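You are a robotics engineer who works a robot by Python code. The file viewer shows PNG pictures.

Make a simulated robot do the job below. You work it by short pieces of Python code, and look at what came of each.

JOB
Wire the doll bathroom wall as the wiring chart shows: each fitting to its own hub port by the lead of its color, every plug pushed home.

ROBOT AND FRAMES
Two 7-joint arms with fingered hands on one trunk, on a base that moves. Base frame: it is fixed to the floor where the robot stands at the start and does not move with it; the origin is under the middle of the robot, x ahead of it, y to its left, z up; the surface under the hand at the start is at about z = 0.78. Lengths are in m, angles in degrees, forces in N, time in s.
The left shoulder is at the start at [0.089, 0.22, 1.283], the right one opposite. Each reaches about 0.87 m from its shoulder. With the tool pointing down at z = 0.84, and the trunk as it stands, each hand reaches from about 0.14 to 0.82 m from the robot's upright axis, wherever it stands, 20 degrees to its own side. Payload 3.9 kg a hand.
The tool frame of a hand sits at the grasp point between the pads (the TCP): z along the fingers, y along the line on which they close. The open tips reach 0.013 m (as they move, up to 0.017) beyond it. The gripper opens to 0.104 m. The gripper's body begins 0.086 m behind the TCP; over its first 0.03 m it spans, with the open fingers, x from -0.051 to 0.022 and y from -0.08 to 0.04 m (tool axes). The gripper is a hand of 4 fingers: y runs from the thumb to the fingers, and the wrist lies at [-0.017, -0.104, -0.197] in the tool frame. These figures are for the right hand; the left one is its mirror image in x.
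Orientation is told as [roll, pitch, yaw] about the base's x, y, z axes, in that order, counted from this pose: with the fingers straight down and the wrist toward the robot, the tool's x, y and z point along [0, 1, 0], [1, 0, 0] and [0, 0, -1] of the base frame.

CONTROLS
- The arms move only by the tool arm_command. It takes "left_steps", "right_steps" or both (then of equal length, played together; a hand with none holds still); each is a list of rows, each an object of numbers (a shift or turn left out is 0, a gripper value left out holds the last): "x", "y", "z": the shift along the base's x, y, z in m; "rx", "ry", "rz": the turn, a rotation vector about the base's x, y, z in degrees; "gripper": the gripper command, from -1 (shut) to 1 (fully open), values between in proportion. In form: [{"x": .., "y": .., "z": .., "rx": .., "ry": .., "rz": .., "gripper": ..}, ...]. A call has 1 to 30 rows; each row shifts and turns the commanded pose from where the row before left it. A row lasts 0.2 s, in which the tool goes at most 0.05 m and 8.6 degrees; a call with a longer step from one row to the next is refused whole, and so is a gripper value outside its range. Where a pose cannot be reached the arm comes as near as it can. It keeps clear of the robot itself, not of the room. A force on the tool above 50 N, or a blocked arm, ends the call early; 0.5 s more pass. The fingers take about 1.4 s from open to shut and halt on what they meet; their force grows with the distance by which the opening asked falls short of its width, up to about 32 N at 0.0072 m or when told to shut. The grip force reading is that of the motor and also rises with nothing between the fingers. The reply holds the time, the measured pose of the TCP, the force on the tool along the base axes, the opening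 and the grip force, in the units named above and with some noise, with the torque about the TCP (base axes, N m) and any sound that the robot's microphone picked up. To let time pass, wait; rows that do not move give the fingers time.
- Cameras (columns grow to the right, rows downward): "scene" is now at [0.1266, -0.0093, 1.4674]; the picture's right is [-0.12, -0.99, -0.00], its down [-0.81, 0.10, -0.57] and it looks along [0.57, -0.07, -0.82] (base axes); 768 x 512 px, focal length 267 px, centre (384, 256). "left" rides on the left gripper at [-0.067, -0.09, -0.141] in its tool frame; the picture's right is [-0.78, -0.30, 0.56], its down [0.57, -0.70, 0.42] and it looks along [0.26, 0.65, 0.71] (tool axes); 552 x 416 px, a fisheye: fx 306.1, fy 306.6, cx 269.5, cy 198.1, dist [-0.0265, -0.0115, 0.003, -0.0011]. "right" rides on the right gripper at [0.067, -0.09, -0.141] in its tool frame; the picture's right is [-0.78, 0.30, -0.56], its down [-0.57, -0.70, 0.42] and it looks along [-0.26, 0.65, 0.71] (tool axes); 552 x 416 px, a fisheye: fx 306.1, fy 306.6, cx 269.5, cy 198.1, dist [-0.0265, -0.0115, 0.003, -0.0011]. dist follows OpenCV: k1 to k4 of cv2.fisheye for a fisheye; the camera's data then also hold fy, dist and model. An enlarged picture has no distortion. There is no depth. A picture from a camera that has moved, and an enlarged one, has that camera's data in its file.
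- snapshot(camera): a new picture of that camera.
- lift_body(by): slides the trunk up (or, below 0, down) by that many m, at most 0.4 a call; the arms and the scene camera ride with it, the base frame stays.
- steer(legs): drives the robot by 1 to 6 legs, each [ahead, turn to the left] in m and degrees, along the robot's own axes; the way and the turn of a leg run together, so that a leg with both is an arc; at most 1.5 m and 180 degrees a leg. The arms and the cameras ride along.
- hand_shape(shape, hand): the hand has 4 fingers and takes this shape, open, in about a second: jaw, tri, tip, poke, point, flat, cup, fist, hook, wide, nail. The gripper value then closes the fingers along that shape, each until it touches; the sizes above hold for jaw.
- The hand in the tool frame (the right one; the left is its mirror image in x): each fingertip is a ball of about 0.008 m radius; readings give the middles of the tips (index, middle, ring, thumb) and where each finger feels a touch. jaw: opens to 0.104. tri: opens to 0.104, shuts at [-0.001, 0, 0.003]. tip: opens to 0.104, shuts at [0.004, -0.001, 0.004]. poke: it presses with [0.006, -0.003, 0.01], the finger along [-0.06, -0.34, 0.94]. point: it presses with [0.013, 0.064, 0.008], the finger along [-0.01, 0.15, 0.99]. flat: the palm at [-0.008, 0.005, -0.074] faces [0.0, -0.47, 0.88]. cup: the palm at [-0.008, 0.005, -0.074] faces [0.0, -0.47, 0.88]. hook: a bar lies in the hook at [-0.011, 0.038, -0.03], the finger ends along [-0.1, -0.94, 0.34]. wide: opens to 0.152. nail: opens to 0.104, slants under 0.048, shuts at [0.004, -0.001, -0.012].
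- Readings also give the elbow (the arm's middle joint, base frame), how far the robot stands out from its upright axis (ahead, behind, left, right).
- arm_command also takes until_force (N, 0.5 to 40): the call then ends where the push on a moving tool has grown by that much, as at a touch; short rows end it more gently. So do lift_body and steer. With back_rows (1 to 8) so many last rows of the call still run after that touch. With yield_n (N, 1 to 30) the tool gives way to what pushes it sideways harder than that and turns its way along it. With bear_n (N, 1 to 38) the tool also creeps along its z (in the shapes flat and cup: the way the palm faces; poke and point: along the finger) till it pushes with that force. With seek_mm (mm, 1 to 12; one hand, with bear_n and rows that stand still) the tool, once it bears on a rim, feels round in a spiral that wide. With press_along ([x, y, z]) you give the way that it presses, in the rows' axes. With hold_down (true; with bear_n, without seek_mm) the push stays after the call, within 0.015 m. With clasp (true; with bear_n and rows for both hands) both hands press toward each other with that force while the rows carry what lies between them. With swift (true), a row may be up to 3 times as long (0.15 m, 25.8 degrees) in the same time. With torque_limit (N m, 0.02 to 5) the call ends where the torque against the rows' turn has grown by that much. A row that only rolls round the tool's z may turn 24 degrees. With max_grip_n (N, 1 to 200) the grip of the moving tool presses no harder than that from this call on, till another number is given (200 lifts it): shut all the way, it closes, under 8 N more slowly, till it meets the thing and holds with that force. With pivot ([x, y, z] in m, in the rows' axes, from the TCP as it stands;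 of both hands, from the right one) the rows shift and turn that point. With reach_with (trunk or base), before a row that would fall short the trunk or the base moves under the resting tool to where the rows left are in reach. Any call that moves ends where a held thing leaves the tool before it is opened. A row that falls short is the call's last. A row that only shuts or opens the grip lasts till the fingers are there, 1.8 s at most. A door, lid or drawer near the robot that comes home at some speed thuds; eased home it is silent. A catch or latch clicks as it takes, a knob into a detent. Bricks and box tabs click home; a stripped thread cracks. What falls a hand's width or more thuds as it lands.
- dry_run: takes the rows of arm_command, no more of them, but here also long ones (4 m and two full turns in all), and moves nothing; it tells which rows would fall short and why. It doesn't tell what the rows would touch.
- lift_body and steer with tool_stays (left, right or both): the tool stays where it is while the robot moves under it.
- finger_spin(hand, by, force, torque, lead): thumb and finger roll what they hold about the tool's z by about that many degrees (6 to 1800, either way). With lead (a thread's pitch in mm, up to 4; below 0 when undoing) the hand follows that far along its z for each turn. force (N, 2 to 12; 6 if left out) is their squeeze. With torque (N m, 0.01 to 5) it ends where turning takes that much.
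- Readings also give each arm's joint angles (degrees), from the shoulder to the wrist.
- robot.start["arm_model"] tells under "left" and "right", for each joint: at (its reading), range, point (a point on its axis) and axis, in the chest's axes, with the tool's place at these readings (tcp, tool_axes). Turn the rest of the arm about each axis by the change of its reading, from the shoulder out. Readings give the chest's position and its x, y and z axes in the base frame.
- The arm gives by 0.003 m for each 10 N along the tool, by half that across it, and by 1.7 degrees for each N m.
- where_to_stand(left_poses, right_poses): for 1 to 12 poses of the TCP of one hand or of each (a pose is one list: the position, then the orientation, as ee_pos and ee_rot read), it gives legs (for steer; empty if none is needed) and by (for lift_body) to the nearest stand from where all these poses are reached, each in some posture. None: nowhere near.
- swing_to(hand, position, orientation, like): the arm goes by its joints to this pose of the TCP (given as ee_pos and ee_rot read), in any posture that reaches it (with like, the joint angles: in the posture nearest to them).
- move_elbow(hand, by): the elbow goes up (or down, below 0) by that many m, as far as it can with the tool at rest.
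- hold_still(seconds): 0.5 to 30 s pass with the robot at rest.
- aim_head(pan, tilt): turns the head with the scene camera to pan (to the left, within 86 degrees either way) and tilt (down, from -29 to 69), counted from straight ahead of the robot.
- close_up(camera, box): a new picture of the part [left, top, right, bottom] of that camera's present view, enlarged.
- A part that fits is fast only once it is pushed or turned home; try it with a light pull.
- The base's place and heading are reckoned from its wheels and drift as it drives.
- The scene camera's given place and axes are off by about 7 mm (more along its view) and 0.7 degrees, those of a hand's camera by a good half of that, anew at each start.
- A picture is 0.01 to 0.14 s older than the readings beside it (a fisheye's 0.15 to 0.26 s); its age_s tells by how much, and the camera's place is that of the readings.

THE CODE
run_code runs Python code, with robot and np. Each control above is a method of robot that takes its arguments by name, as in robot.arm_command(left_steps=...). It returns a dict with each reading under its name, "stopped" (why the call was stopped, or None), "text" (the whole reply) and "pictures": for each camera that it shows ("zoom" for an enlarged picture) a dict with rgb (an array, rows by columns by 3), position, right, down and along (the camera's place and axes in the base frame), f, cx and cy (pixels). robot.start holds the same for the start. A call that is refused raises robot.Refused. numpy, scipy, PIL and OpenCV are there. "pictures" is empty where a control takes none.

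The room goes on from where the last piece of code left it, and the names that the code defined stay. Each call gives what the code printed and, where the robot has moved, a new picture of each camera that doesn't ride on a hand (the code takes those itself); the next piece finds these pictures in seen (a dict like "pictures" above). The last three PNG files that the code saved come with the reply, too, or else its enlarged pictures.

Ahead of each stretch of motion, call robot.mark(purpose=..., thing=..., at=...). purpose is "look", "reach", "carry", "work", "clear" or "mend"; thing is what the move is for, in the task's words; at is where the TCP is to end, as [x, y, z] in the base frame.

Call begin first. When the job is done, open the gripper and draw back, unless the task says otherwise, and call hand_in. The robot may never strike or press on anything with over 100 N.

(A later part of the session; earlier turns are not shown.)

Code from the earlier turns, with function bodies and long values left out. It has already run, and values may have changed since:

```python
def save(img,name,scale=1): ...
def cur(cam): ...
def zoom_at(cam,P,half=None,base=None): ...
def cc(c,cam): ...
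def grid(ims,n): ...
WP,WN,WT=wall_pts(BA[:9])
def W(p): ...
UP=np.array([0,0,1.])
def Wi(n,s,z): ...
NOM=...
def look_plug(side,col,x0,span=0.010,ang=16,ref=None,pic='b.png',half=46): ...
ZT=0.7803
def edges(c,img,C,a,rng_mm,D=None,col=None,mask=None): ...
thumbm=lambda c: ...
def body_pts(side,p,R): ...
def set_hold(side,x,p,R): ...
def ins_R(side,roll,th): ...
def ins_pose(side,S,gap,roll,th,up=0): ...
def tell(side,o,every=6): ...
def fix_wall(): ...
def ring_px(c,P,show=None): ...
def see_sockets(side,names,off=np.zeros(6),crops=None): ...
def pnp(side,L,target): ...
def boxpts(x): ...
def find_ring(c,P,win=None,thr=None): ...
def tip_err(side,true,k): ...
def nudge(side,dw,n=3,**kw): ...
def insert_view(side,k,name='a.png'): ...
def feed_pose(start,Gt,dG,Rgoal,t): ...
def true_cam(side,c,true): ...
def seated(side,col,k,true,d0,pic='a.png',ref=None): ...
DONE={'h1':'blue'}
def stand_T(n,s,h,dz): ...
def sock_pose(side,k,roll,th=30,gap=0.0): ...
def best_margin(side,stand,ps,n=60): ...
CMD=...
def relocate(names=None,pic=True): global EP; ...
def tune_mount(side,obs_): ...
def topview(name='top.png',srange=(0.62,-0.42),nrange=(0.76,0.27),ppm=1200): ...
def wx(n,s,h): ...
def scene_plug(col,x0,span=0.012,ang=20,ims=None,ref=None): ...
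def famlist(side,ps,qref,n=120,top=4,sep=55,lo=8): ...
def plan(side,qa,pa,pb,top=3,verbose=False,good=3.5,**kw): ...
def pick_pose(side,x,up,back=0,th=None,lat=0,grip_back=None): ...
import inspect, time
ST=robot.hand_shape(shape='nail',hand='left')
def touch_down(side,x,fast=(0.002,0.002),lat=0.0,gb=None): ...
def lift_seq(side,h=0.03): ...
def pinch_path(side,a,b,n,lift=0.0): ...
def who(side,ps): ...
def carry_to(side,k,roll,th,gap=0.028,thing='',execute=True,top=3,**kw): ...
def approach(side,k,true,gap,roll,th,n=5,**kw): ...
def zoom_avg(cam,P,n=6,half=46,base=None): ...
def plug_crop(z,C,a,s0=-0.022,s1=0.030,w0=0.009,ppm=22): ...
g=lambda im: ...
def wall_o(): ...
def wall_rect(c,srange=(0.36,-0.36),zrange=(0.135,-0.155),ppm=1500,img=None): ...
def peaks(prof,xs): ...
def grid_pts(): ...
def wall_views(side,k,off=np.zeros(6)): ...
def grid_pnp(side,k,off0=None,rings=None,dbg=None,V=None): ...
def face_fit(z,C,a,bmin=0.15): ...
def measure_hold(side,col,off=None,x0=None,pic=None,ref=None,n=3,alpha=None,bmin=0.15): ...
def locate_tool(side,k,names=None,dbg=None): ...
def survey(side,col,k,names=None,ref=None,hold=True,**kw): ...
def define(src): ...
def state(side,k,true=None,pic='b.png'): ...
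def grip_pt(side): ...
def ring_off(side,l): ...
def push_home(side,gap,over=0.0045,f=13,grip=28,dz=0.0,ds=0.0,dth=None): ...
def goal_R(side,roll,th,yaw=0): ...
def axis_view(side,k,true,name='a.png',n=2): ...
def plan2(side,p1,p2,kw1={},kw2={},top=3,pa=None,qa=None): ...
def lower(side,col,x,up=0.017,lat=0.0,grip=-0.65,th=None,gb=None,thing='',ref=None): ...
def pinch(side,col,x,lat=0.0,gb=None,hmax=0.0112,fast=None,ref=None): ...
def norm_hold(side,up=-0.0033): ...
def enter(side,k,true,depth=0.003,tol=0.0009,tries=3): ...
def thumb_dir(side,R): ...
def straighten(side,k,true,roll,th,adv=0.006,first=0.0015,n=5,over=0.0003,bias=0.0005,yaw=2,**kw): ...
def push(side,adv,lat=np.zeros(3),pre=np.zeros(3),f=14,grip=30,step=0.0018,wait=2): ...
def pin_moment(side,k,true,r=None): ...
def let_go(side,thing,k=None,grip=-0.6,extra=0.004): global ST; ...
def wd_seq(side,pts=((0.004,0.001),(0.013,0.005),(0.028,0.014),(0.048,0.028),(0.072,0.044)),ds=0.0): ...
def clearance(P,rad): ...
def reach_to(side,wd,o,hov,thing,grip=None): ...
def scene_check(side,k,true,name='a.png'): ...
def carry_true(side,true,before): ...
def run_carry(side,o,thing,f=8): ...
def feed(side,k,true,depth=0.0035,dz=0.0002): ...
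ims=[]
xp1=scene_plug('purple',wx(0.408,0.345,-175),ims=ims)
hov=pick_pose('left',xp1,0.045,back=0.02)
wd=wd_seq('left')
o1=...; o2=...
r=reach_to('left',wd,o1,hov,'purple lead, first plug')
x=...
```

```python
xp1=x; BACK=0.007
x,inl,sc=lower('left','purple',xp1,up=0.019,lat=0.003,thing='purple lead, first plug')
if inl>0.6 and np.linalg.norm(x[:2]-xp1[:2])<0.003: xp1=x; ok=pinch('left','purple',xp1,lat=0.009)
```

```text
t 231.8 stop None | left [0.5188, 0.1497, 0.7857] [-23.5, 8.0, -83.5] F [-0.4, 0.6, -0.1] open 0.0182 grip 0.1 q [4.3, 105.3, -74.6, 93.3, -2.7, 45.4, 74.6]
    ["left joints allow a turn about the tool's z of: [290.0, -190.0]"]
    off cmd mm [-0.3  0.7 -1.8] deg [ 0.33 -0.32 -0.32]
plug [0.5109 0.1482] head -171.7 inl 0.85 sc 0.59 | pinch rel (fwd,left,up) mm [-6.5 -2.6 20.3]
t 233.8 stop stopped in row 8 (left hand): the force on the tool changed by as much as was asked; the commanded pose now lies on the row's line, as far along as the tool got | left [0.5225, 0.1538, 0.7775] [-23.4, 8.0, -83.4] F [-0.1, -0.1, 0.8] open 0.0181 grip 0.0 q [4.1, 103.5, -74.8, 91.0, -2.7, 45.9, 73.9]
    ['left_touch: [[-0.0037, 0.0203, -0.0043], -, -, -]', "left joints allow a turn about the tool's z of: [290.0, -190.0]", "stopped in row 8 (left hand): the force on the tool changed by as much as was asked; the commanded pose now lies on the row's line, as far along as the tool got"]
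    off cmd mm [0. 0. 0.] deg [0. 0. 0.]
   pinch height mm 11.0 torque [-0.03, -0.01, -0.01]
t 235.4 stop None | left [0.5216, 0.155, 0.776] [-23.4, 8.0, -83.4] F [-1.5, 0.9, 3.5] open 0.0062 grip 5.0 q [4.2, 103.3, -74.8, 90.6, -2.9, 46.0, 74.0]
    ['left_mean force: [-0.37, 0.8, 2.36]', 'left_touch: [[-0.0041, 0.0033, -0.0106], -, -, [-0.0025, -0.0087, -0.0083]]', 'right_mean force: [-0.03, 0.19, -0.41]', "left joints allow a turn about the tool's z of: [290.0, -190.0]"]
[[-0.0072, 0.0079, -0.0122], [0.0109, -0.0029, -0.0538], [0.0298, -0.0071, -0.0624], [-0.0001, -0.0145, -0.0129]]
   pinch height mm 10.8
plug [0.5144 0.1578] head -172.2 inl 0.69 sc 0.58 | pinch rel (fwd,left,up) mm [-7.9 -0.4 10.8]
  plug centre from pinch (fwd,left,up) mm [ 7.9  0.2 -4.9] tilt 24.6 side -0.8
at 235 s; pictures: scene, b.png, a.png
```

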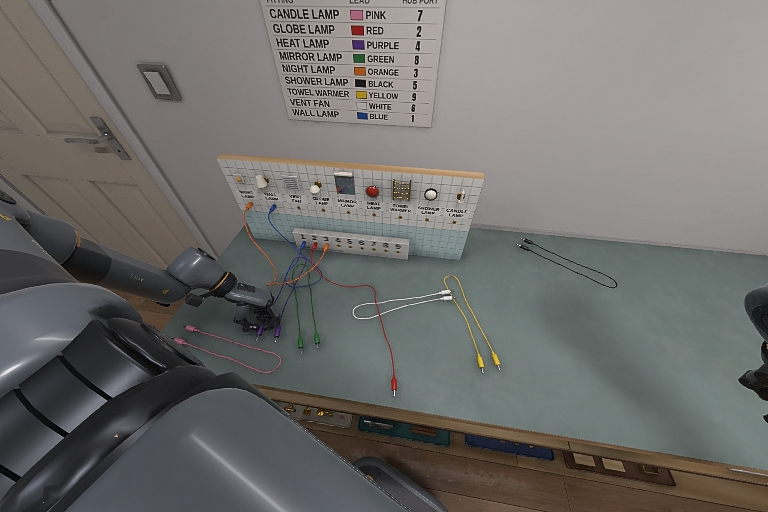

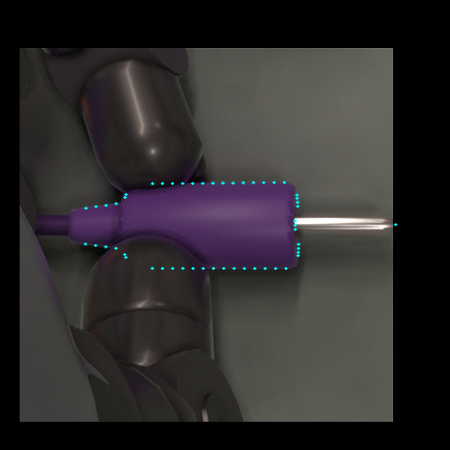

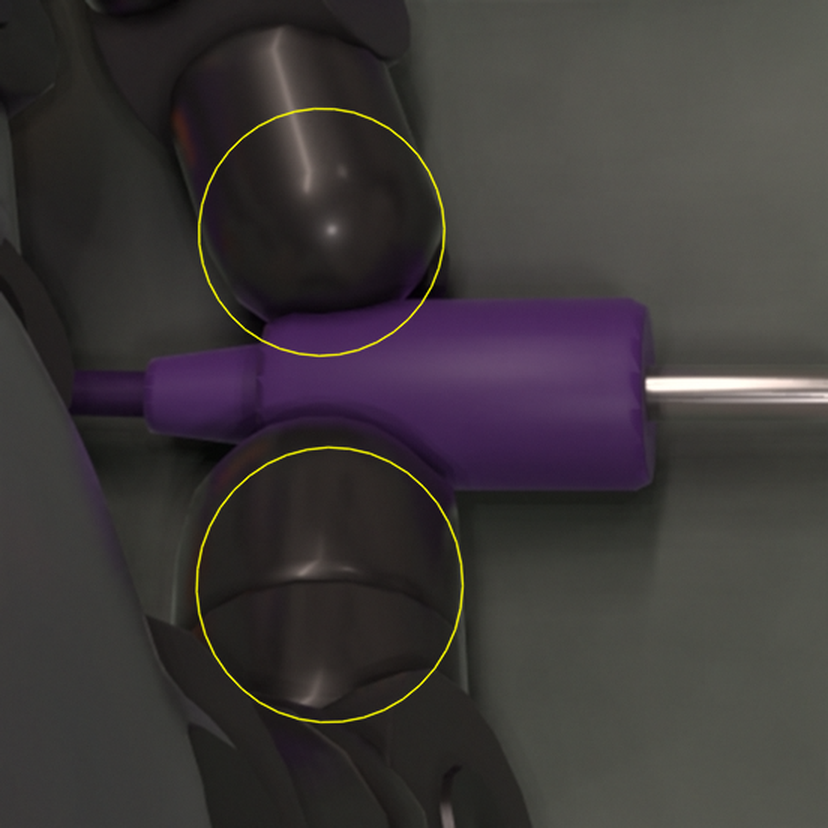

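```python
norm_hold('left')
o=carry_to('left','h4',-20,26,thing='purple plug to hub port 4',zmin=0.88,nmax=0.58)
if o['ok'] and not ST['stopped']:
    true=survey('left','purple','h4'); save(cur('left')['rgb'],'a.png',1.5)
```

```text
('cost 2.5 mg 13 rows 29 simerr 0.000', [59, 57, -86, 72, -132, 99, -2], [57, 57, -83, 72, -134, 100, -3], 0.019)
     ('cost 5.1 mg 12 rows 33 simerr 0.000', [16, 10, -5, 71, -42, -103, 144], [16, 7, 0, 70, -47, -100, 142], 0.019)
     ('cost 4.5 mg 13 rows 33 simerr 0.000', [14, 8, 10, 88, 129, 102, -58], [14, 13, 6, 87, 134, 105, -55], 0.004)
every row is in reach
cost 2.52 margin 13 {'wall': 0.038, 'lamps': 0.033, 'hub': 0.047, 'room': 0.223, 'table': 0.019, 'plugs': 0.03}
     [0.416 0.352 0.824] head -171 elev -0 [  4 110 -74  96  -1  47  74]
     [0.446 0.329 0.859] head 171 elev -5 [ 10 108 -69  92 -14  58  72]
     [0.47  0.311 0.886] head 153 elev -10 [ 16 106 -65  88 -26  67  69]
     [0.486 0.296 0.898] head 135 elev -13 [ 22 101 -62  86 -39  75  65]
     [0.5   0.283 0.901] head 116 elev -14 [ 29  96 -61  85 -52  82  60]
     [0.515 0.272 0.902] head 98 elev -13 [ 35  92 -61  85 -64  88  53]
     [0.532 0.262 0.901] head 79 elev -9 [ 41  87 -62  85 -77  94  45]
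     [0.553 0.254 0.898] head 60 elev -4 [ 47  82 -65  86 -89  98  36]
     [0.578 0.245 0.885] head 41 elev 0 [  52   76  -69   85 -102  102   24]
     [0.61  0.236 0.854] head 22 elev 2 [  56   68  -77   80 -117  102   11]
     [0.651 0.225 0.815] head 0 elev 1 [  59   57  -86   72 -132   99   -2]
t 243.0 stop None | left [0.6895, -0.0499, 0.8029] [-32.4, -9.9, 88.8] F [-0.9, 0.0, -0.9] open 0.0044 grip 8.4 q [56.7, 57.6, -83.0, 72.4, -134.1, 100.1, -2.6]
    ['left_touch: [[-0.0058, 0.0033, -0.0088], -, -, [-0.003, -0.0084, -0.0082]]', "left joints allow a turn about the tool's z of: [100.0, -180.0]"]
    off cmd mm [0.3 1.3 0.3] deg [-0.05 -0.16  0.08]
  grid pts 150 inliers 1.00 median 0.07 rings res mm [ 0.08  0.04  0.05 -0.05 -0.02 -0.23] off [  0.2  -1.1  -1.   -2.8 -10.9  -5.6]
  plug centre from pinch (fwd,left,up) mm [ 7.5 -0.7 -4. ] tilt 22.3 side -1.7
  fit [0.56] coarse 0.56 face alpha 6.8 (np.float64(0.81), np.float64(0.64)) res mm side 0.04 {4: [-0.05, -0.01, -0.17, -0.06], 5: [-0.23]} prior [-0.4 -0.  -1.9]
  rings ['h4', 'h5', 'h6'] tip - socket (n,s,z) mm [-30.91  -1.17   0.62] axis yaw -1.3 elev 3.3 camera [ -35. -108.  127.]
at 243 s; pictures: scene, survey.png, a.png
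```

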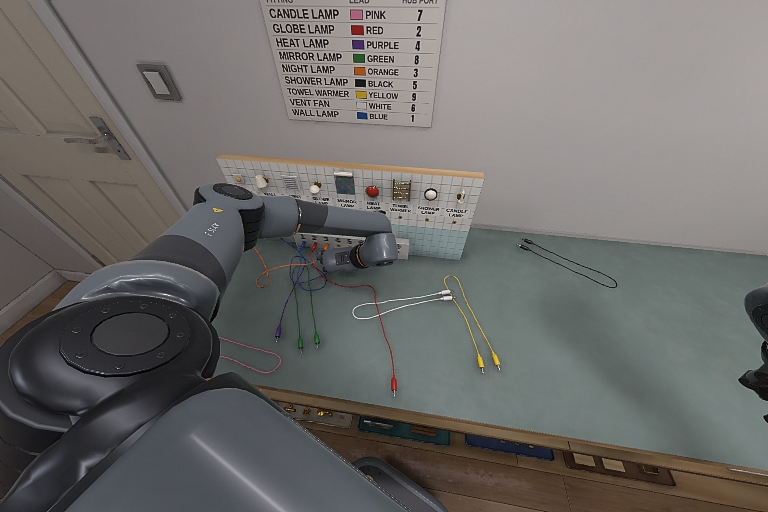

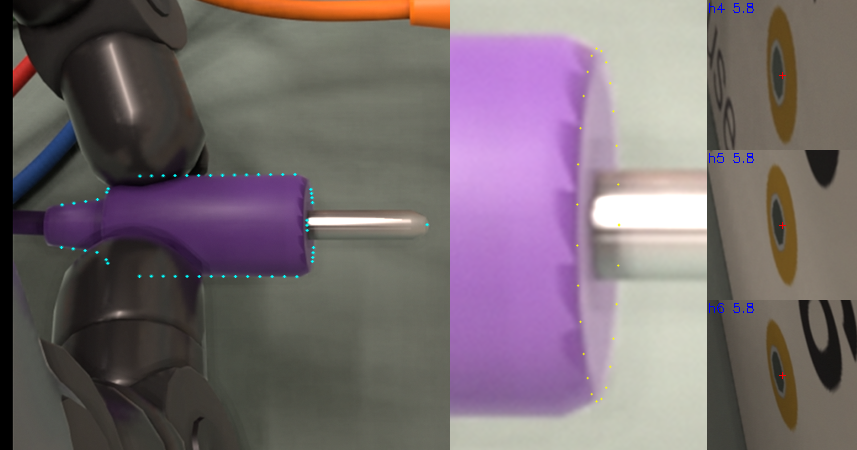

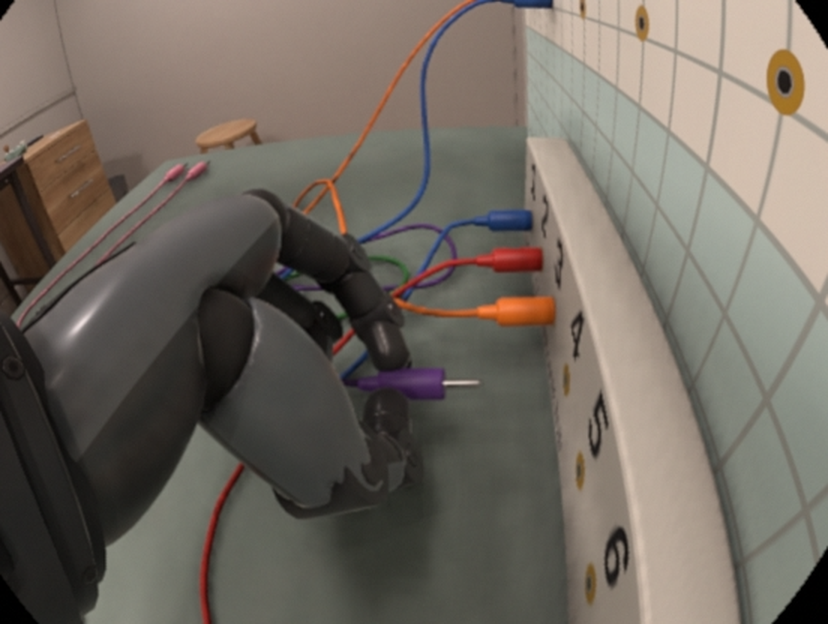

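```python
robot.mark(purpose='carry',thing='purple plug to hub port 4',at=[float(v) for v in ins_pose('left',WP['h4'],0.003,-20,26)[0]])
r=approach('left','h4',true,0.003,-20,26,n=6,until_force=2.5)
true=survey('left','purple','h4'); print(who('left',true)); z=insert_view('left','h4','b.png')
```

```text
t 244.8 stop None | left [0.7136, -0.0614, 0.8012] [-32.4, -9.8, 88.8] F [-0.7, 1.0, -0.8] open 0.0048 grip 8.0 q [57.9, 54.5, -82.5, 64.6, -134.6, 97.7, -6.8]
    ['left_touch: [[-0.0051, 0.0032, -0.0089], -, -, [-0.0028, -0.0065, -0.0094]]', "left joints allow a turn about the tool's z of: [100.0, -190.0]"]
    off cmd mm [-1.6  0.  -0.7] deg [-0.16  0.02  0.03]
  grid pts 209 inliers 0.99 median 0.08 rings res mm [ 0.1  -0.37] off [0.7 0.6 0.4 0.8 0.1 0.5]
  plug centre from pinch (fwd,left,up) mm [ 7.9 -0.2 -3.7] tilt 21.0 side 1.5
  fit [0.48] coarse 0.54 face alpha 6.8 (np.float64(0.81), np.float64(0.68)) res mm side 0.03 {4: [-0.04, -0.04, 0.07, 0.38], 5: [-0.5]} prior [-0.4 -0.2 -1.3]
  rings ['h6'] tip - socket (n,s,z) mm [-0.49  1.51  1.1 ] axis yaw 0.7 elev 5.8 camera [  -6. -106.  126.]
[(7, 1, 'plugs'), (11, 9, 'wall'), (18, 3, 'table')]
at 245 s; pictures: scene, survey.png, b.png
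```

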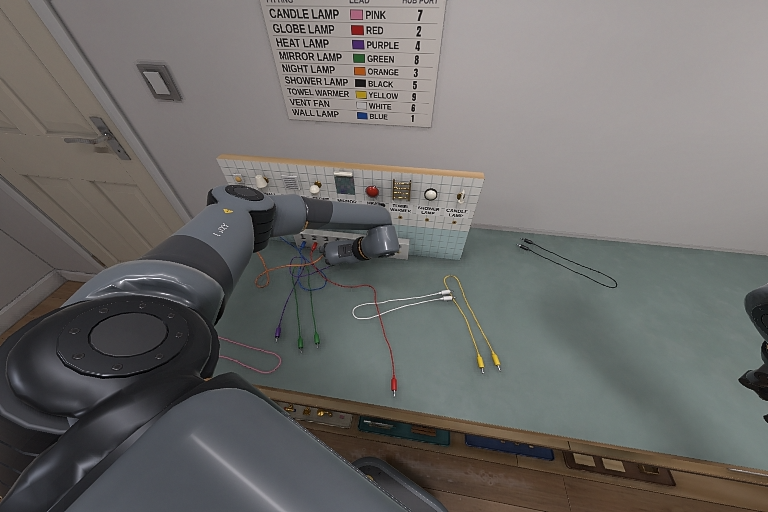

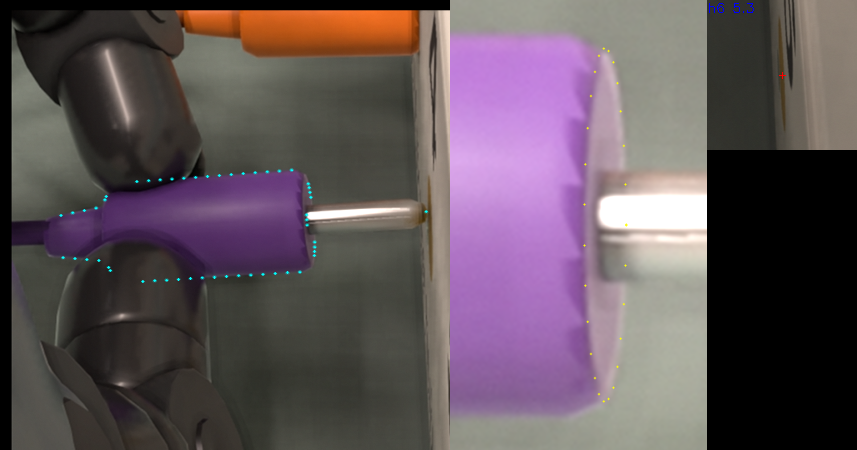

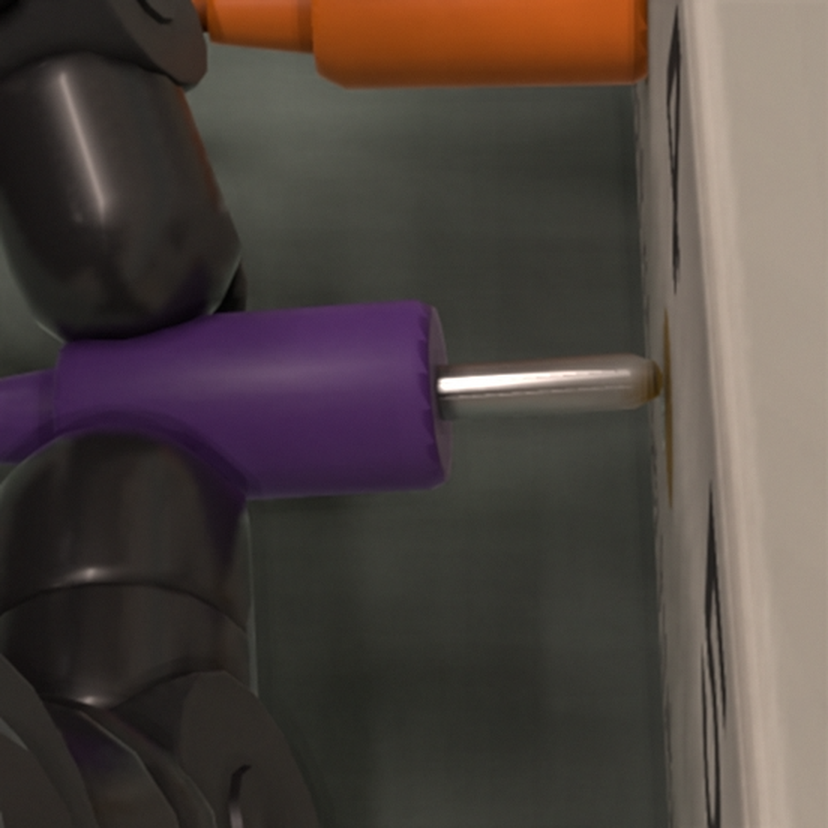

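```python
define(inspect.getsource(feed).replace("a0=max(0.0005,-e[0]-0.0012)","a0=max(-0.0003,-e[0]-0.0012)"))
robot.mark(purpose='work',thing='push the purple plug into hub port 4',at=[float(v) for v in CMD['left'][0]+WN*0.016])
r=feed('left','h4',true,dz=0.0); true=state('left','h4',pic=None); axis_view('left','h4',true)
```

```text
t 246.5 stop None | left [0.7182, -0.0652, 0.8009] [-32.4, -9.8, 88.8] F [-0.2, 0.7, -0.5] open 0.0047 grip 6.2 q [58.0, 53.5, -82.5, 63.0, -134.8, 97.4, -7.4]
    ['left_touch: [[-0.0058, 0.003, -0.0098], -, -, [-0.0031, -0.007, -0.0086]]', "left joints allow a turn about the tool's z of: [100.0, -190.0]"]
    off cmd mm [-0.1 -0.8  0.1] deg [-0.16  0.02  0.03]
  grid pts 165 inliers 0.96 median 0.09 rings res mm [] off [-0.2 -0.5  0.7  1.6  0.2 -1.3]
  free-hold tip [2.45 0.02 0.48] grip point [-31.09  -0.37  -2.9 ] F(n,s,z) [-0.5  0.6 -0.5] [(5, 1, 'plugs'), (8, 9, 'wall'), (16, 3, 'hub')]
  index, thumb [array([-32.6,   8.5,   3.3]), array([-30.5, -12.4,  -3.2])]
at 247 s; pictures: scene, a.png
```

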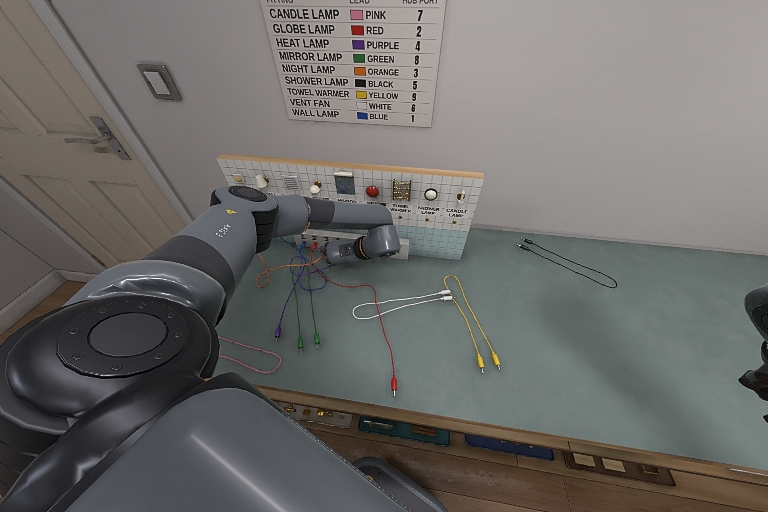

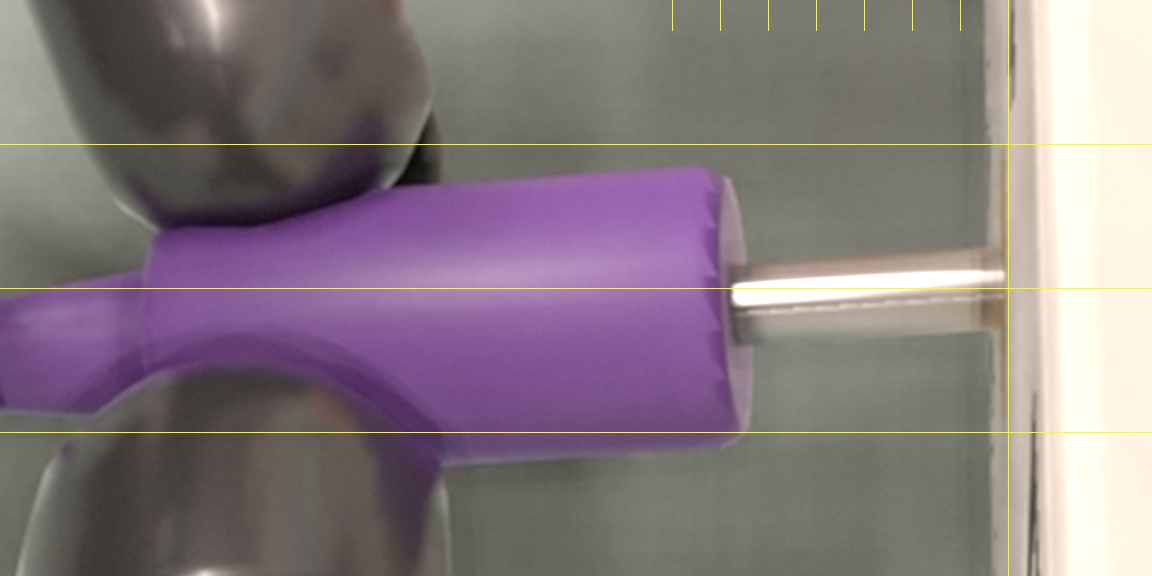

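```python
r=straighten('left','h4',true,-20,31,adv=0.003,first=0.0008,n=4,over=0.0008,yaw=1,until_force=6.5)
td=thumb_dir('left',true[1])
if not r['stopped']: r=push('left',0.009,lat=td*0.0026+UP*0.0006,pre=td*0.0005,grip=21,f=9); print(r['left_fingertips'])
true=state('left','h4',pic=None); axis_view('left','h4',true); m=pin_moment('left','h4',true)
```

```text
t 247.7 stop None | left [0.7195, -0.0666, 0.803] [-36.2, -8.8, 86.1] F [-1.0, 1.5, -1.2] open 0.0049 grip 8.1 q [57.9, 55.3, -83.8, 67.6, -137.8, 95.9, -3.7]
    ['left_touch: [[-0.0052, 0.0035, -0.0091], -, -, [-0.0029, -0.0076, -0.009]]', "left joints allow a turn about the tool's z of: [90.0, -180.0]"]
    off cmd mm [-2.2 -0.5 -1.4] deg [ 0.21  0.05 -0.13]
t 249.4 stop None | left [0.7245, -0.0693, 0.8036] [-36.7, -8.7, 86.6] F [-5.1, 5.4, -0.3] open 0.0038 grip 21.2 q [58.2, 54.0, -83.7, 65.1, -138.1, 95.4, -4.3]
    ['left_touch: [[-0.0065, 0.004, -0.0082], -, -, [-0.0013, -0.0061, -0.0078]]', "left joints allow a turn about the tool's z of: [90.0, -190.0]"]
    off cmd mm [-4.3  3.1 -0.3] deg [ 0.08 -0.44  0.29]
  torque [0.0, -0.03, 0.02]
[[-0.0072, 0.0079, -0.0122], [0.0116, -0.0031, -0.0584], [0.03, -0.0039, -0.0636], [0.0007, -0.0105, -0.0143]]
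  grid pts 210 inliers 0.98 median 0.11 rings res mm [ 0.11 -0.04  0.08 -0.14] off [-0.3  0.1  0.7 -0.3  0.7 -1.2]
  free-hold tip [10.48 -3.17  5.51] grip point [-22.69  -1.8   -0.38] F(n,s,z) [-6.8  2.9 -0.3] [(3, 1, 'plugs'), (10, 3, 'hub'), (15, 9, 'wall')]
  index, thumb [array([-24.3,   7. ,   5.8]), array([-25.2, -12.2,   0. ])]
  F [-6.8  2.9 -0.3] moment on pin (n,s,z) [ 0.038  0.029 -0.037] -> shift ds 1.5 dz 0.8 mm
at 250 s; pictures: scene, a.png
```

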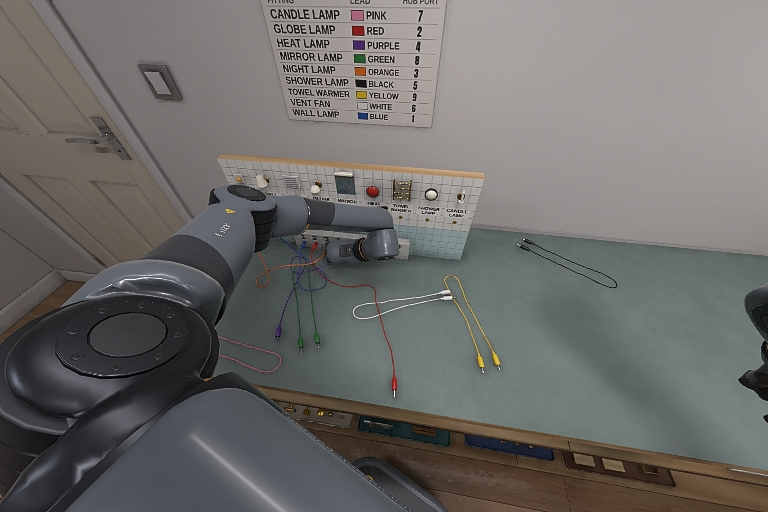

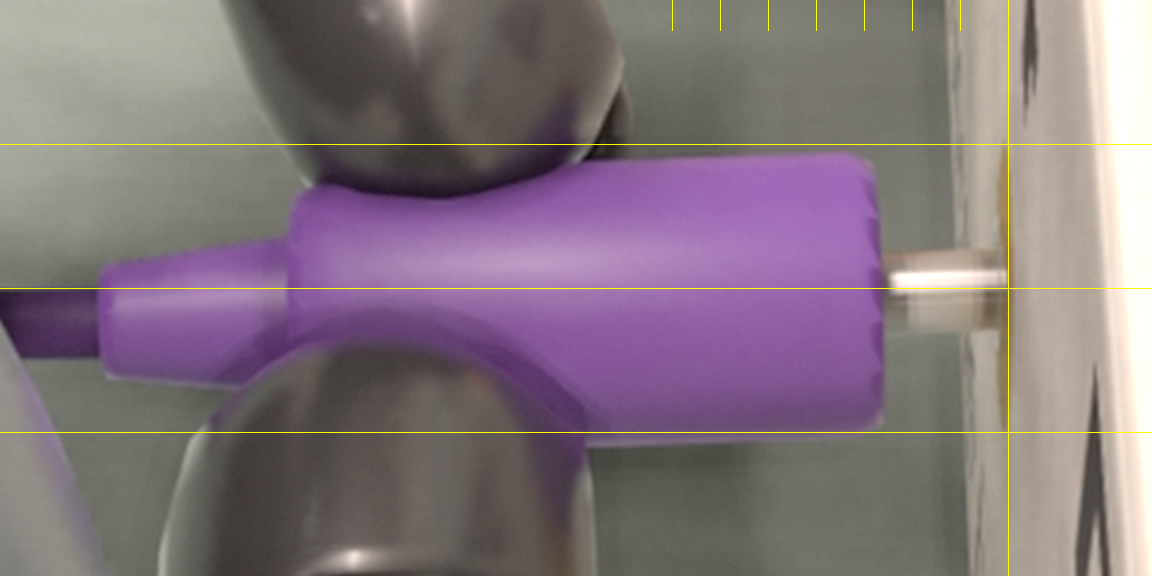

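```python
r=push('left',0.0098,lat=td*0.0008+UP*0.0008,grip=21,f=9,wait=0); print(r['left_fingertips'])
true=state('left','h4',pic=None); axis_view('left','h4',true); m=pin_moment('left','h4',true)
```

```text
t 251.1 stop None | left [0.7307, -0.0722, 0.8034] [-36.6, -8.9, 86.7] F [-12.0, 10.1, -2.0] open 0.0032 grip 21.4 q [58.5, 52.8, -83.6, 62.5, -138.2, 94.8, -5.6]
    ['left_touch: [[-0.0067, 0.0048, -0.0075], -, -, [-0.0009, -0.0046, -0.0082]]', "left joints allow a turn about the tool's z of: [90.0, -190.0]", 'heard: snap']
    off cmd mm [-6.8  4.8 -1.1] deg [ 0.28 -0.35  0.41]
  torque [-0.08, -0.09, 0.0]
[[-0.0085, 0.0096, -0.012], [0.0116, -0.0031, -0.0584], [0.03, -0.0039, -0.0636], [0.0023, -0.0097, -0.0137]]
  grid pts 140 inliers 1.00 median 0.10 rings res mm [] off [-0.4 -0.2  0.3  1.7  1.3 -1.1]
  free-hold tip [17.82 -3.75  5.72] grip point [-15.35  -2.42  -0.12] F(n,s,z) [-15.    4.4  -2. ] [(2, 3, 'hub'), (3, 1, 'plugs'), (8, 9, 'wall')]
  index, thumb [array([-16.4,   8.3,   7. ]), array([-19.1, -12.2,  -1. ])]
  F [-15.    4.4  -2. ] moment on pin (n,s,z) [-0.    -0.014 -0.053] -> shift ds 2.1 dz -0.4 mm
at 251 s; pictures: scene, a.png
```

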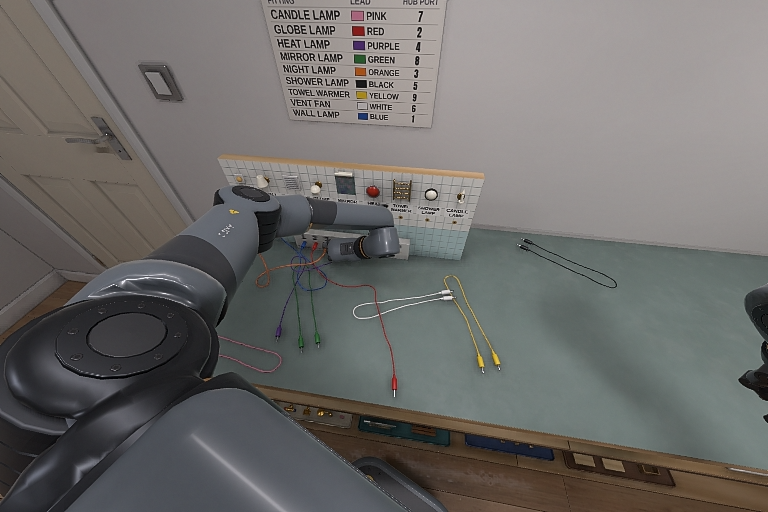

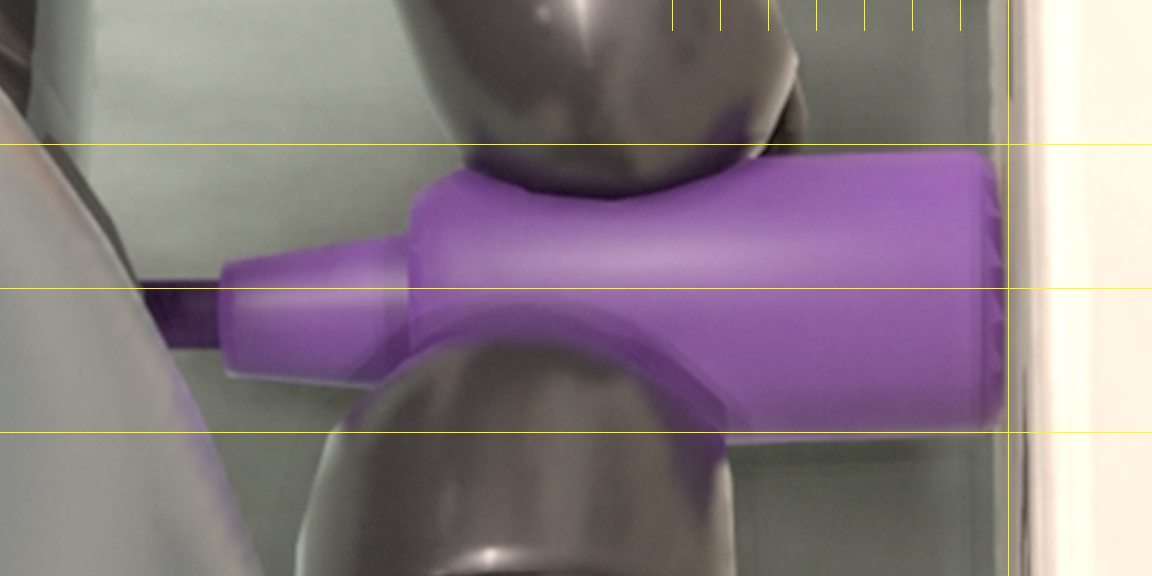

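```python
DONE['h4']='purple'; let_go('left','purple plug in hub port 4')
topview()
print(ST['stands out'])
T={}
for nm,(n_,s_,h_) in dict(blk1=(0.852,-0.390,60),blk2=(0.820,-0.371,60),wh1=(0.60,-0.113,-70),wh2=(0.582,-0.118,-80),pk1=(0.387,0.529,81),pk2=(0.35,0.534,81),gr1=(0.389,0.239,-155),gr2=(0.406,0.203,-155),ye1=(0.41,-0.195,-175),ye2=(0.42,-0.23,-168),pu=(0.41,0.307,-165),red=(0.335,0.0,-175)).items(): T[nm]=pick_pose('left',wx(n_,s_,h_),0.009)
for k in('h5','h7','h9'): T[k]=sock_pose('left',k,-20,30)
for k in('f3','f4','f6','f8','f9'): T[k]=sock_pose('left',k,-5,32)
print(list(T))
for h_ in(-21.5,-45,-65,-85):
    for dz in(-0.06,-0.16):
        print(h_,dz,[best_margin('left',(0,0,h_,dz),ps) for ps in T.values()])
```

```text
t 252.4 stop None | left [0.724, -0.0711, 0.8024] [-36.8, -8.5, 86.2] F [0.1, 0.8, 0.2] open 0.0138 grip 0.1 q [58.3, 54.1, -83.8, 65.4, -138.1, 95.2, -4.3]
    ["left joints allow a turn about the tool's z of: [90.0, -190.0]"]
[0.635, 0.242, 0.502, 0.557]
['blk1', 'blk2', 'wh1', 'wh2', 'pk1', 'pk2', 'gr1', 'gr2', 'ye1', 'ye2', 'pu', 'red', 'h5', 'h7', 'h9', 'f3', 'f4', 'f6', 'f8', 'f9']
-21.5 -0.06 [-1, -1, 33, 38, 46, 46, 32, 35, 39, 45, 35, 23, 29, 23, 15, 35, 24, 15, 25, 11]
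-21.5 -0.16 [-1, -1, 36, 36, 31, 31, 23, 20, 28, 33, 26, 2, 19, 19, 16, 26, 29, 22, 21, 6]
-45 -0.06 [-1, -1, 33, 34, 39, 38, 30, 32, 25, 41, 20, 22, 32, 28, 19, 33, 34, 30, 16, 25]
-45 -0.16 [-1, -1, 28, 25, 30, 37, 16, 21, 14, 31, 29, 8, 23, 20, 20, 40, 28, 21, 18, 16]
-65 -0.06 [-1, -1, 27, 24, 34, 31, 35, 31, 30, 30, 27, 14, 44, 33, 27, 39, 41, 29, 24, 24]
-65 -0.16 [-1, -1, 18, 14, 25, 30, 36, 22, 15, 22, 32, 11, 29, 28, 23, 42, 37, 36, 24, 20]
-85 -0.06 [-1, -1, 19, 24, 24, 24, 24, 28, 28, 28, 18, 15, 42, 41, 43, 35, 31, 36, 38, 36]
-85 -0.16 [-1, -1, 15, 13, 20, 21, 17, 21, 19, 13, 12, 13, 23, 26, 33, 28, 29, 40, 31, 40]
at 252 s; pictures: scene, b.png, top.png
```

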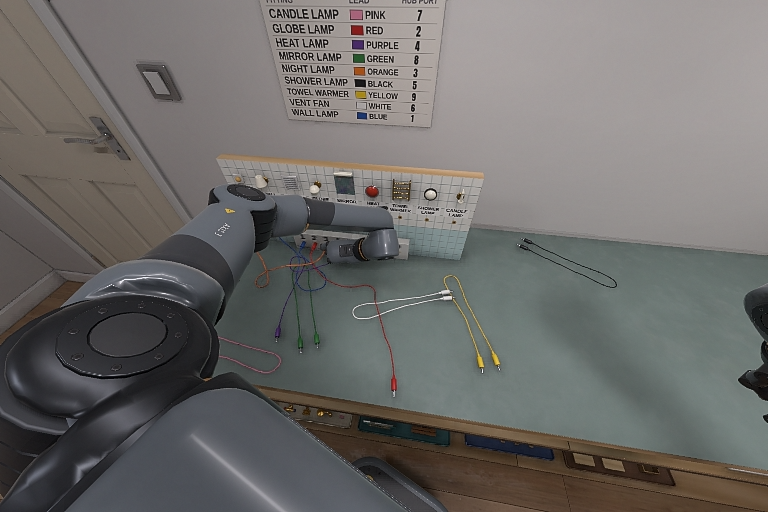

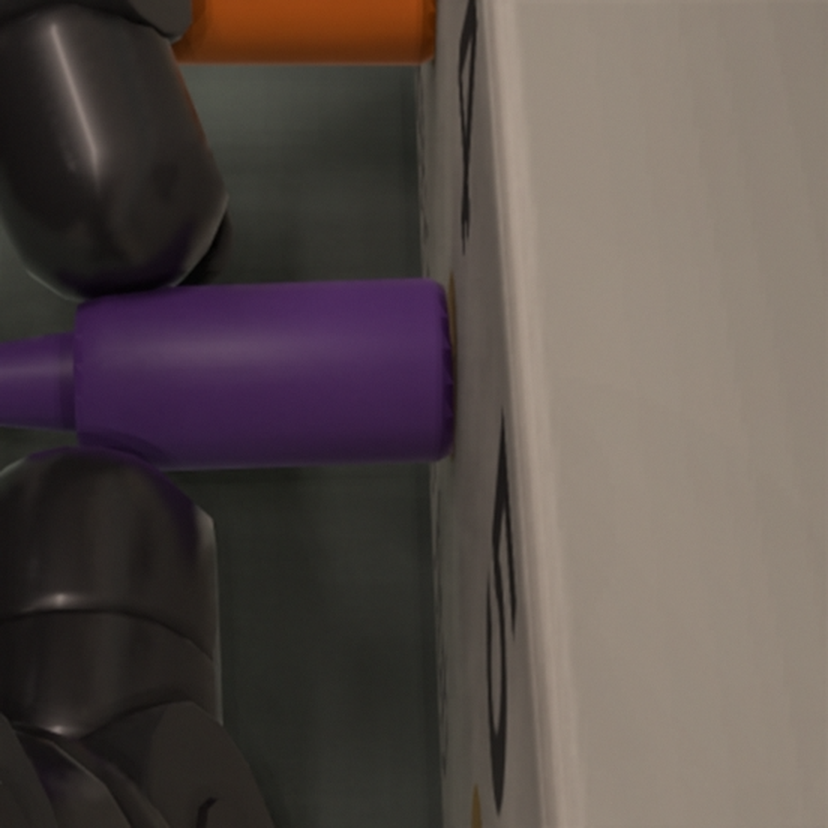

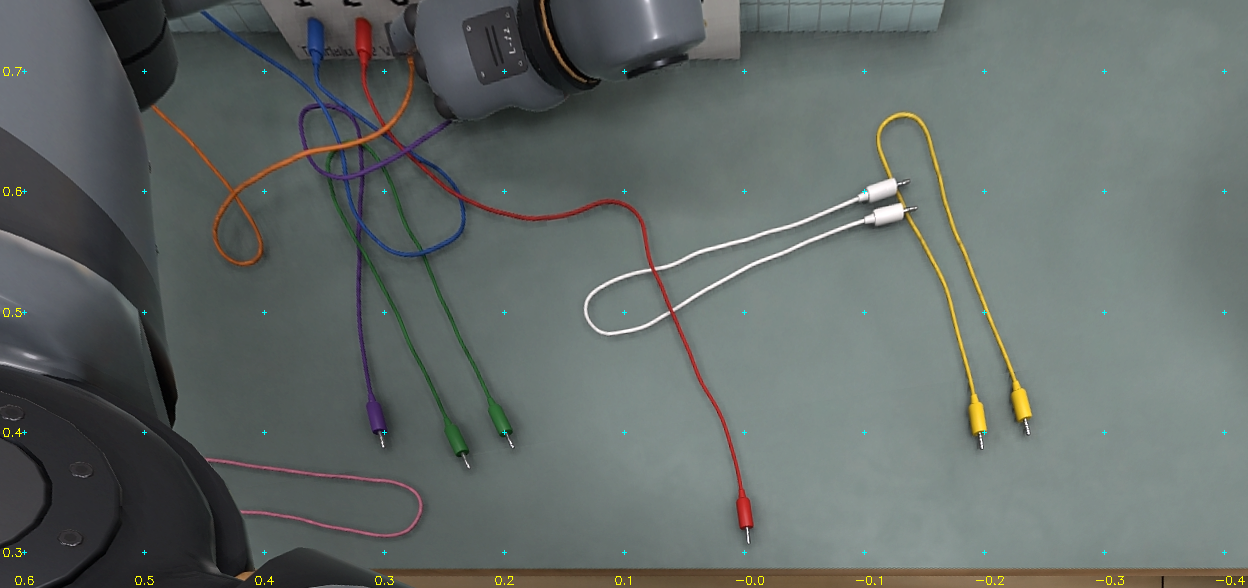

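```python
z=robot.close_up(camera='scene',box=[260,340,518,512])['pictures']['zoom']; save(np.clip(z['rgb']*1.8,0,255).astype(np.uint8),'a.png',1.3)
print(robot.start['stands out'] if 'stands out' in robot.start else [k for k in robot.start])
T['blkd']=pick_pose('left',wx(0.76,-0.29,-60),0.009); print(list(T))
for st_ in((0,-0.08,-88,-0.06),(0,-0.14,-88,-0.06),(0,-0.14,-88,-0.12),(0,-0.20,-88,-0.06),(0,-0.20,-70,-0.10),(0,-0.26,-70,-0.08)):
    print(st_,[best_margin('left',st_,ps) for ps in T.values()])
TR={}
for nm,(n_,s_,h_) in dict(blk1=(0.852,-0.390,60),blk2=(0.820,-0.371,60),blkd=(0.76,-0.29,-60),wh1=(0.60,-0.113,-70),pk1=(0.387,0.529,81),gr1=(0.389,0.239,-155),ye1=(0.41,-0.195,-175),pu=(0.41,0.307,-165)).items(): TR[nm]=pick_pose('right',wx(n_,s_,h_),0.009)
for k in('h5','h7','h9'): TR[k]=sock_pose('right',k,27,32)
for k in('f3','f5','f8','f9'): TR[k]=sock_pose('right',k,-5,32)
print(list(TR))
for h_ in(-21.5,0,20,40,60):
    for dz in(-0.06,-0.16): print(h_,dz,[best_margin('right',(0,0,h_,dz),ps) for ps in TR.values()])
```

```text
[0.592, 0.235, 0.458, 0.575]
['blk1', 'blk2', 'wh1', 'wh2', 'pk1', 'pk2', 'gr1', 'gr2', 'ye1', 'ye2', 'pu', 'red', 'h5', 'h7', 'h9', 'f3', 'f4', 'f6', 'f8', 'f9', 'blkd']
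(0, -0.08, -88, -0.06) [-1, -1, 23, 24, -1, -1, 16, 16, 30, 28, -1, 21, 44, 42, 41, 28, 31, 40, 35, 39, 40]
(0, -0.14, -88, -0.06) [-1, -1, 29, 30, -1, -1, 10, 16, 30, 31, -1, 15, 36, 39, 42, 28, 33, 34, 37, 40, 39]
(0, -0.14, -88, -0.12) [-1, -1, 22, 14, -1, -1, 8, 9, 18, 21, -1, 24, 33, 36, 31, 24, 24, 21, 38, 39, 35]
(0, -0.2, -88, -0.06) [-1, -1, 35, 36, -1, -1, -1, -1, 24, 32, -1, 29, 37, 40, 45, 13, 31, 32, 32, 38, 37]
(0, -0.2, -70, -0.1) [-1, -1, 21, 22, -1, -1, 12, 15, 23, 22, -1, 26, 40, 36, 34, 40, 39, 38, 39, 34, 43]
(0, -0.26, -70, -0.08) [-1, -1, 29, 30, -1, -1, -1, 12, 29, 29, -1, 22, 47, 41, 38, 16, 39, 32, 38, 36, 41]
['blk1', 'blk2', 'blkd', 'wh1', 'pk1', 'gr1', 'ye1', 'pu', 'h5', 'h7', 'h9', 'f3', 'f5', 'f8', 'f9']
-21.5 -0.06 [-1, -1, -1, -1, -1, -1, 52, -1, -1, -1, -1, -1, -1, -1, -1]
-21.5 -0.16 [-1, -1, -1, -1, -1, -1, 49, -1, -1, -1, -1, -1, -1, -1, -1]
0 -0.06 [-1, -1, -1, -1, -1, 17, 56, -1, -1, -1, 8, -1, -1, -1, 19]
0 -0.16 [-1, -1, -1, 7, -1, 27, 46, -1, -1, -1, 26, -1, -1, 5, 16]
20 -0.06 [-1, 34, -1, 30, -1, 50, 50, 40, 13, 32, 46, -1, -1, 23, 21]
20 -0.16 [33, 50, -1, 25, -1, 47, 38, 49, 24, 43, 43, -1, -1, 21, 23]
40 -0.06 [17, 46, -1, 36, -1, 40, 31, 50, 44, 52, 53, -1, 15, 23, 30]
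40 -0.16 [46, 51, 22, 25, -1, 28, 20, 38, 28, 43, 38, -1, 14, 17, 17]
60 -0.06 [-1, 40, -1, 44, 37, 40, 22, 35, 50, 54, 54, -1, 24, 29, 25]
60 -0.16 [32, 45, 23, 34, 35, 25, 24, 22, 41, 44, 32, 13, 17, 24, 29]
at 252 s; pictures: a.png
```

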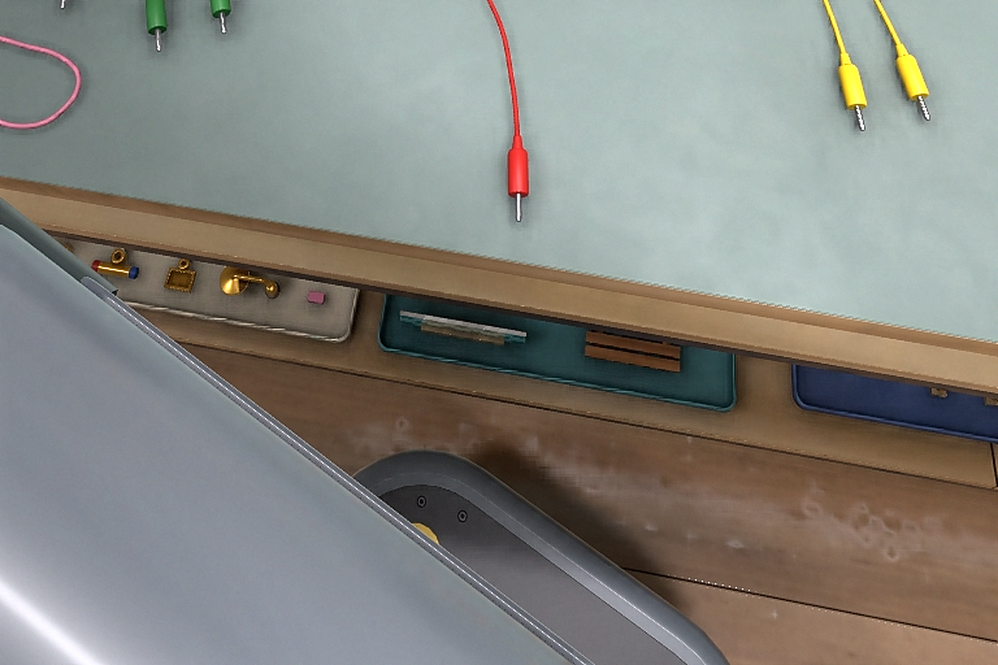

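```python
ims=[]; xr2=scene_plug('red',wx(0.335,0.0,-175),ims=ims)
for roll in(-40,-30,-20,-12,-6,0,10,25,40,50):
    ps=ins_pose('left',WP['f4'],0,roll,28); cam=ps[0]+ps[1]@NOM['left']['position']
    print(roll,[(th,who('left',ins_pose('left',WP['f4'],gap,roll,th))[:2]) for th,gap in((28,0),(35,-0.018))],((W(cam)-W(WP['f4']))*1000).round(0),best_margin('left',(0,0,-21.5,-0.06),ps))
b=cc(cur('scene'),'scene'); z=zoom_at('scene',WP['f5']+UP*0.07,base=b); save(z['rgb'],'a.png',1.3)
z=zoom_at('scene',Wi(0.59,-0.11,ZT),base=b); save(z['rgb'],'b.png',1.3)
```

```text
red n,s [ 0.3307 -0.0008] head -171.9 0.98 0.94
-40 [(28, [(-31, 9, 'lamps'), (21, 3, 'wall')]), (35, [(-30, 9, 'lamps'), (4, 3, 'wall')])] [ -14. -146.   80.] 23
-30 [(28, [(-9, 9, 'lamps'), (18, 6, 'lamps')]), (35, [(-9, 9, 'lamps'), (4, 3, 'wall')])] [ -14. -130.  104.] 19
-20 [(28, [(-6, 9, 'wall'), (18, 6, 'lamps')]), (35, [(-7, 9, 'lamps'), (4, 3, 'wall')])] [ -14. -110.  124.] 27
-12 [(28, [(-5, 9, 'lamps'), (20, 6, 'lamps')]), (35, [(-8, 9, 'lamps'), (4, 3, 'wall')])] [-14. -91. 139.] 21
-6 [(28, [(4, 9, 'lamps'), (16, 8, 'lamps')]), (35, [(1, 9, 'lamps'), (4, 3, 'wall')])] [-14. -76. 147.] 33
0 [(28, [(10, 8, 'lamps'), (12, 9, 'lamps')]), (35, [(4, 3, 'wall'), (6, 8, 'lamps')])] [-14. -60. 154.] 30
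10 [(28, [(3, 8, 'lamps'), (21, 3, 'wall')]), (35, [(-2, 8, 'lamps'), (4, 3, 'wall')])] [-14. -33. 163.] 40
25 [(28, [(0, 8, 'lamps'), (15, 4, 'lamps')]), (35, [(-7, 8, 'lamps'), (4, 3, 'wall')])] [-14.  11. 165.] 52
40 [(28, [(6, 8, 'lamps'), (8, 4, 'lamps')]), (35, [(-2, 8, 'lamps'), (4, 3, 'wall')])] [-14.  53. 157.] 53
50 [(28, [(8, 4, 'lamps'), (8, 9, 'wall')]), (35, [(4, 3, 'wall'), (5, 8, 'lamps')])] [-14.  80. 146.] 55
at 252 s; pictures: a.png, b.png
```

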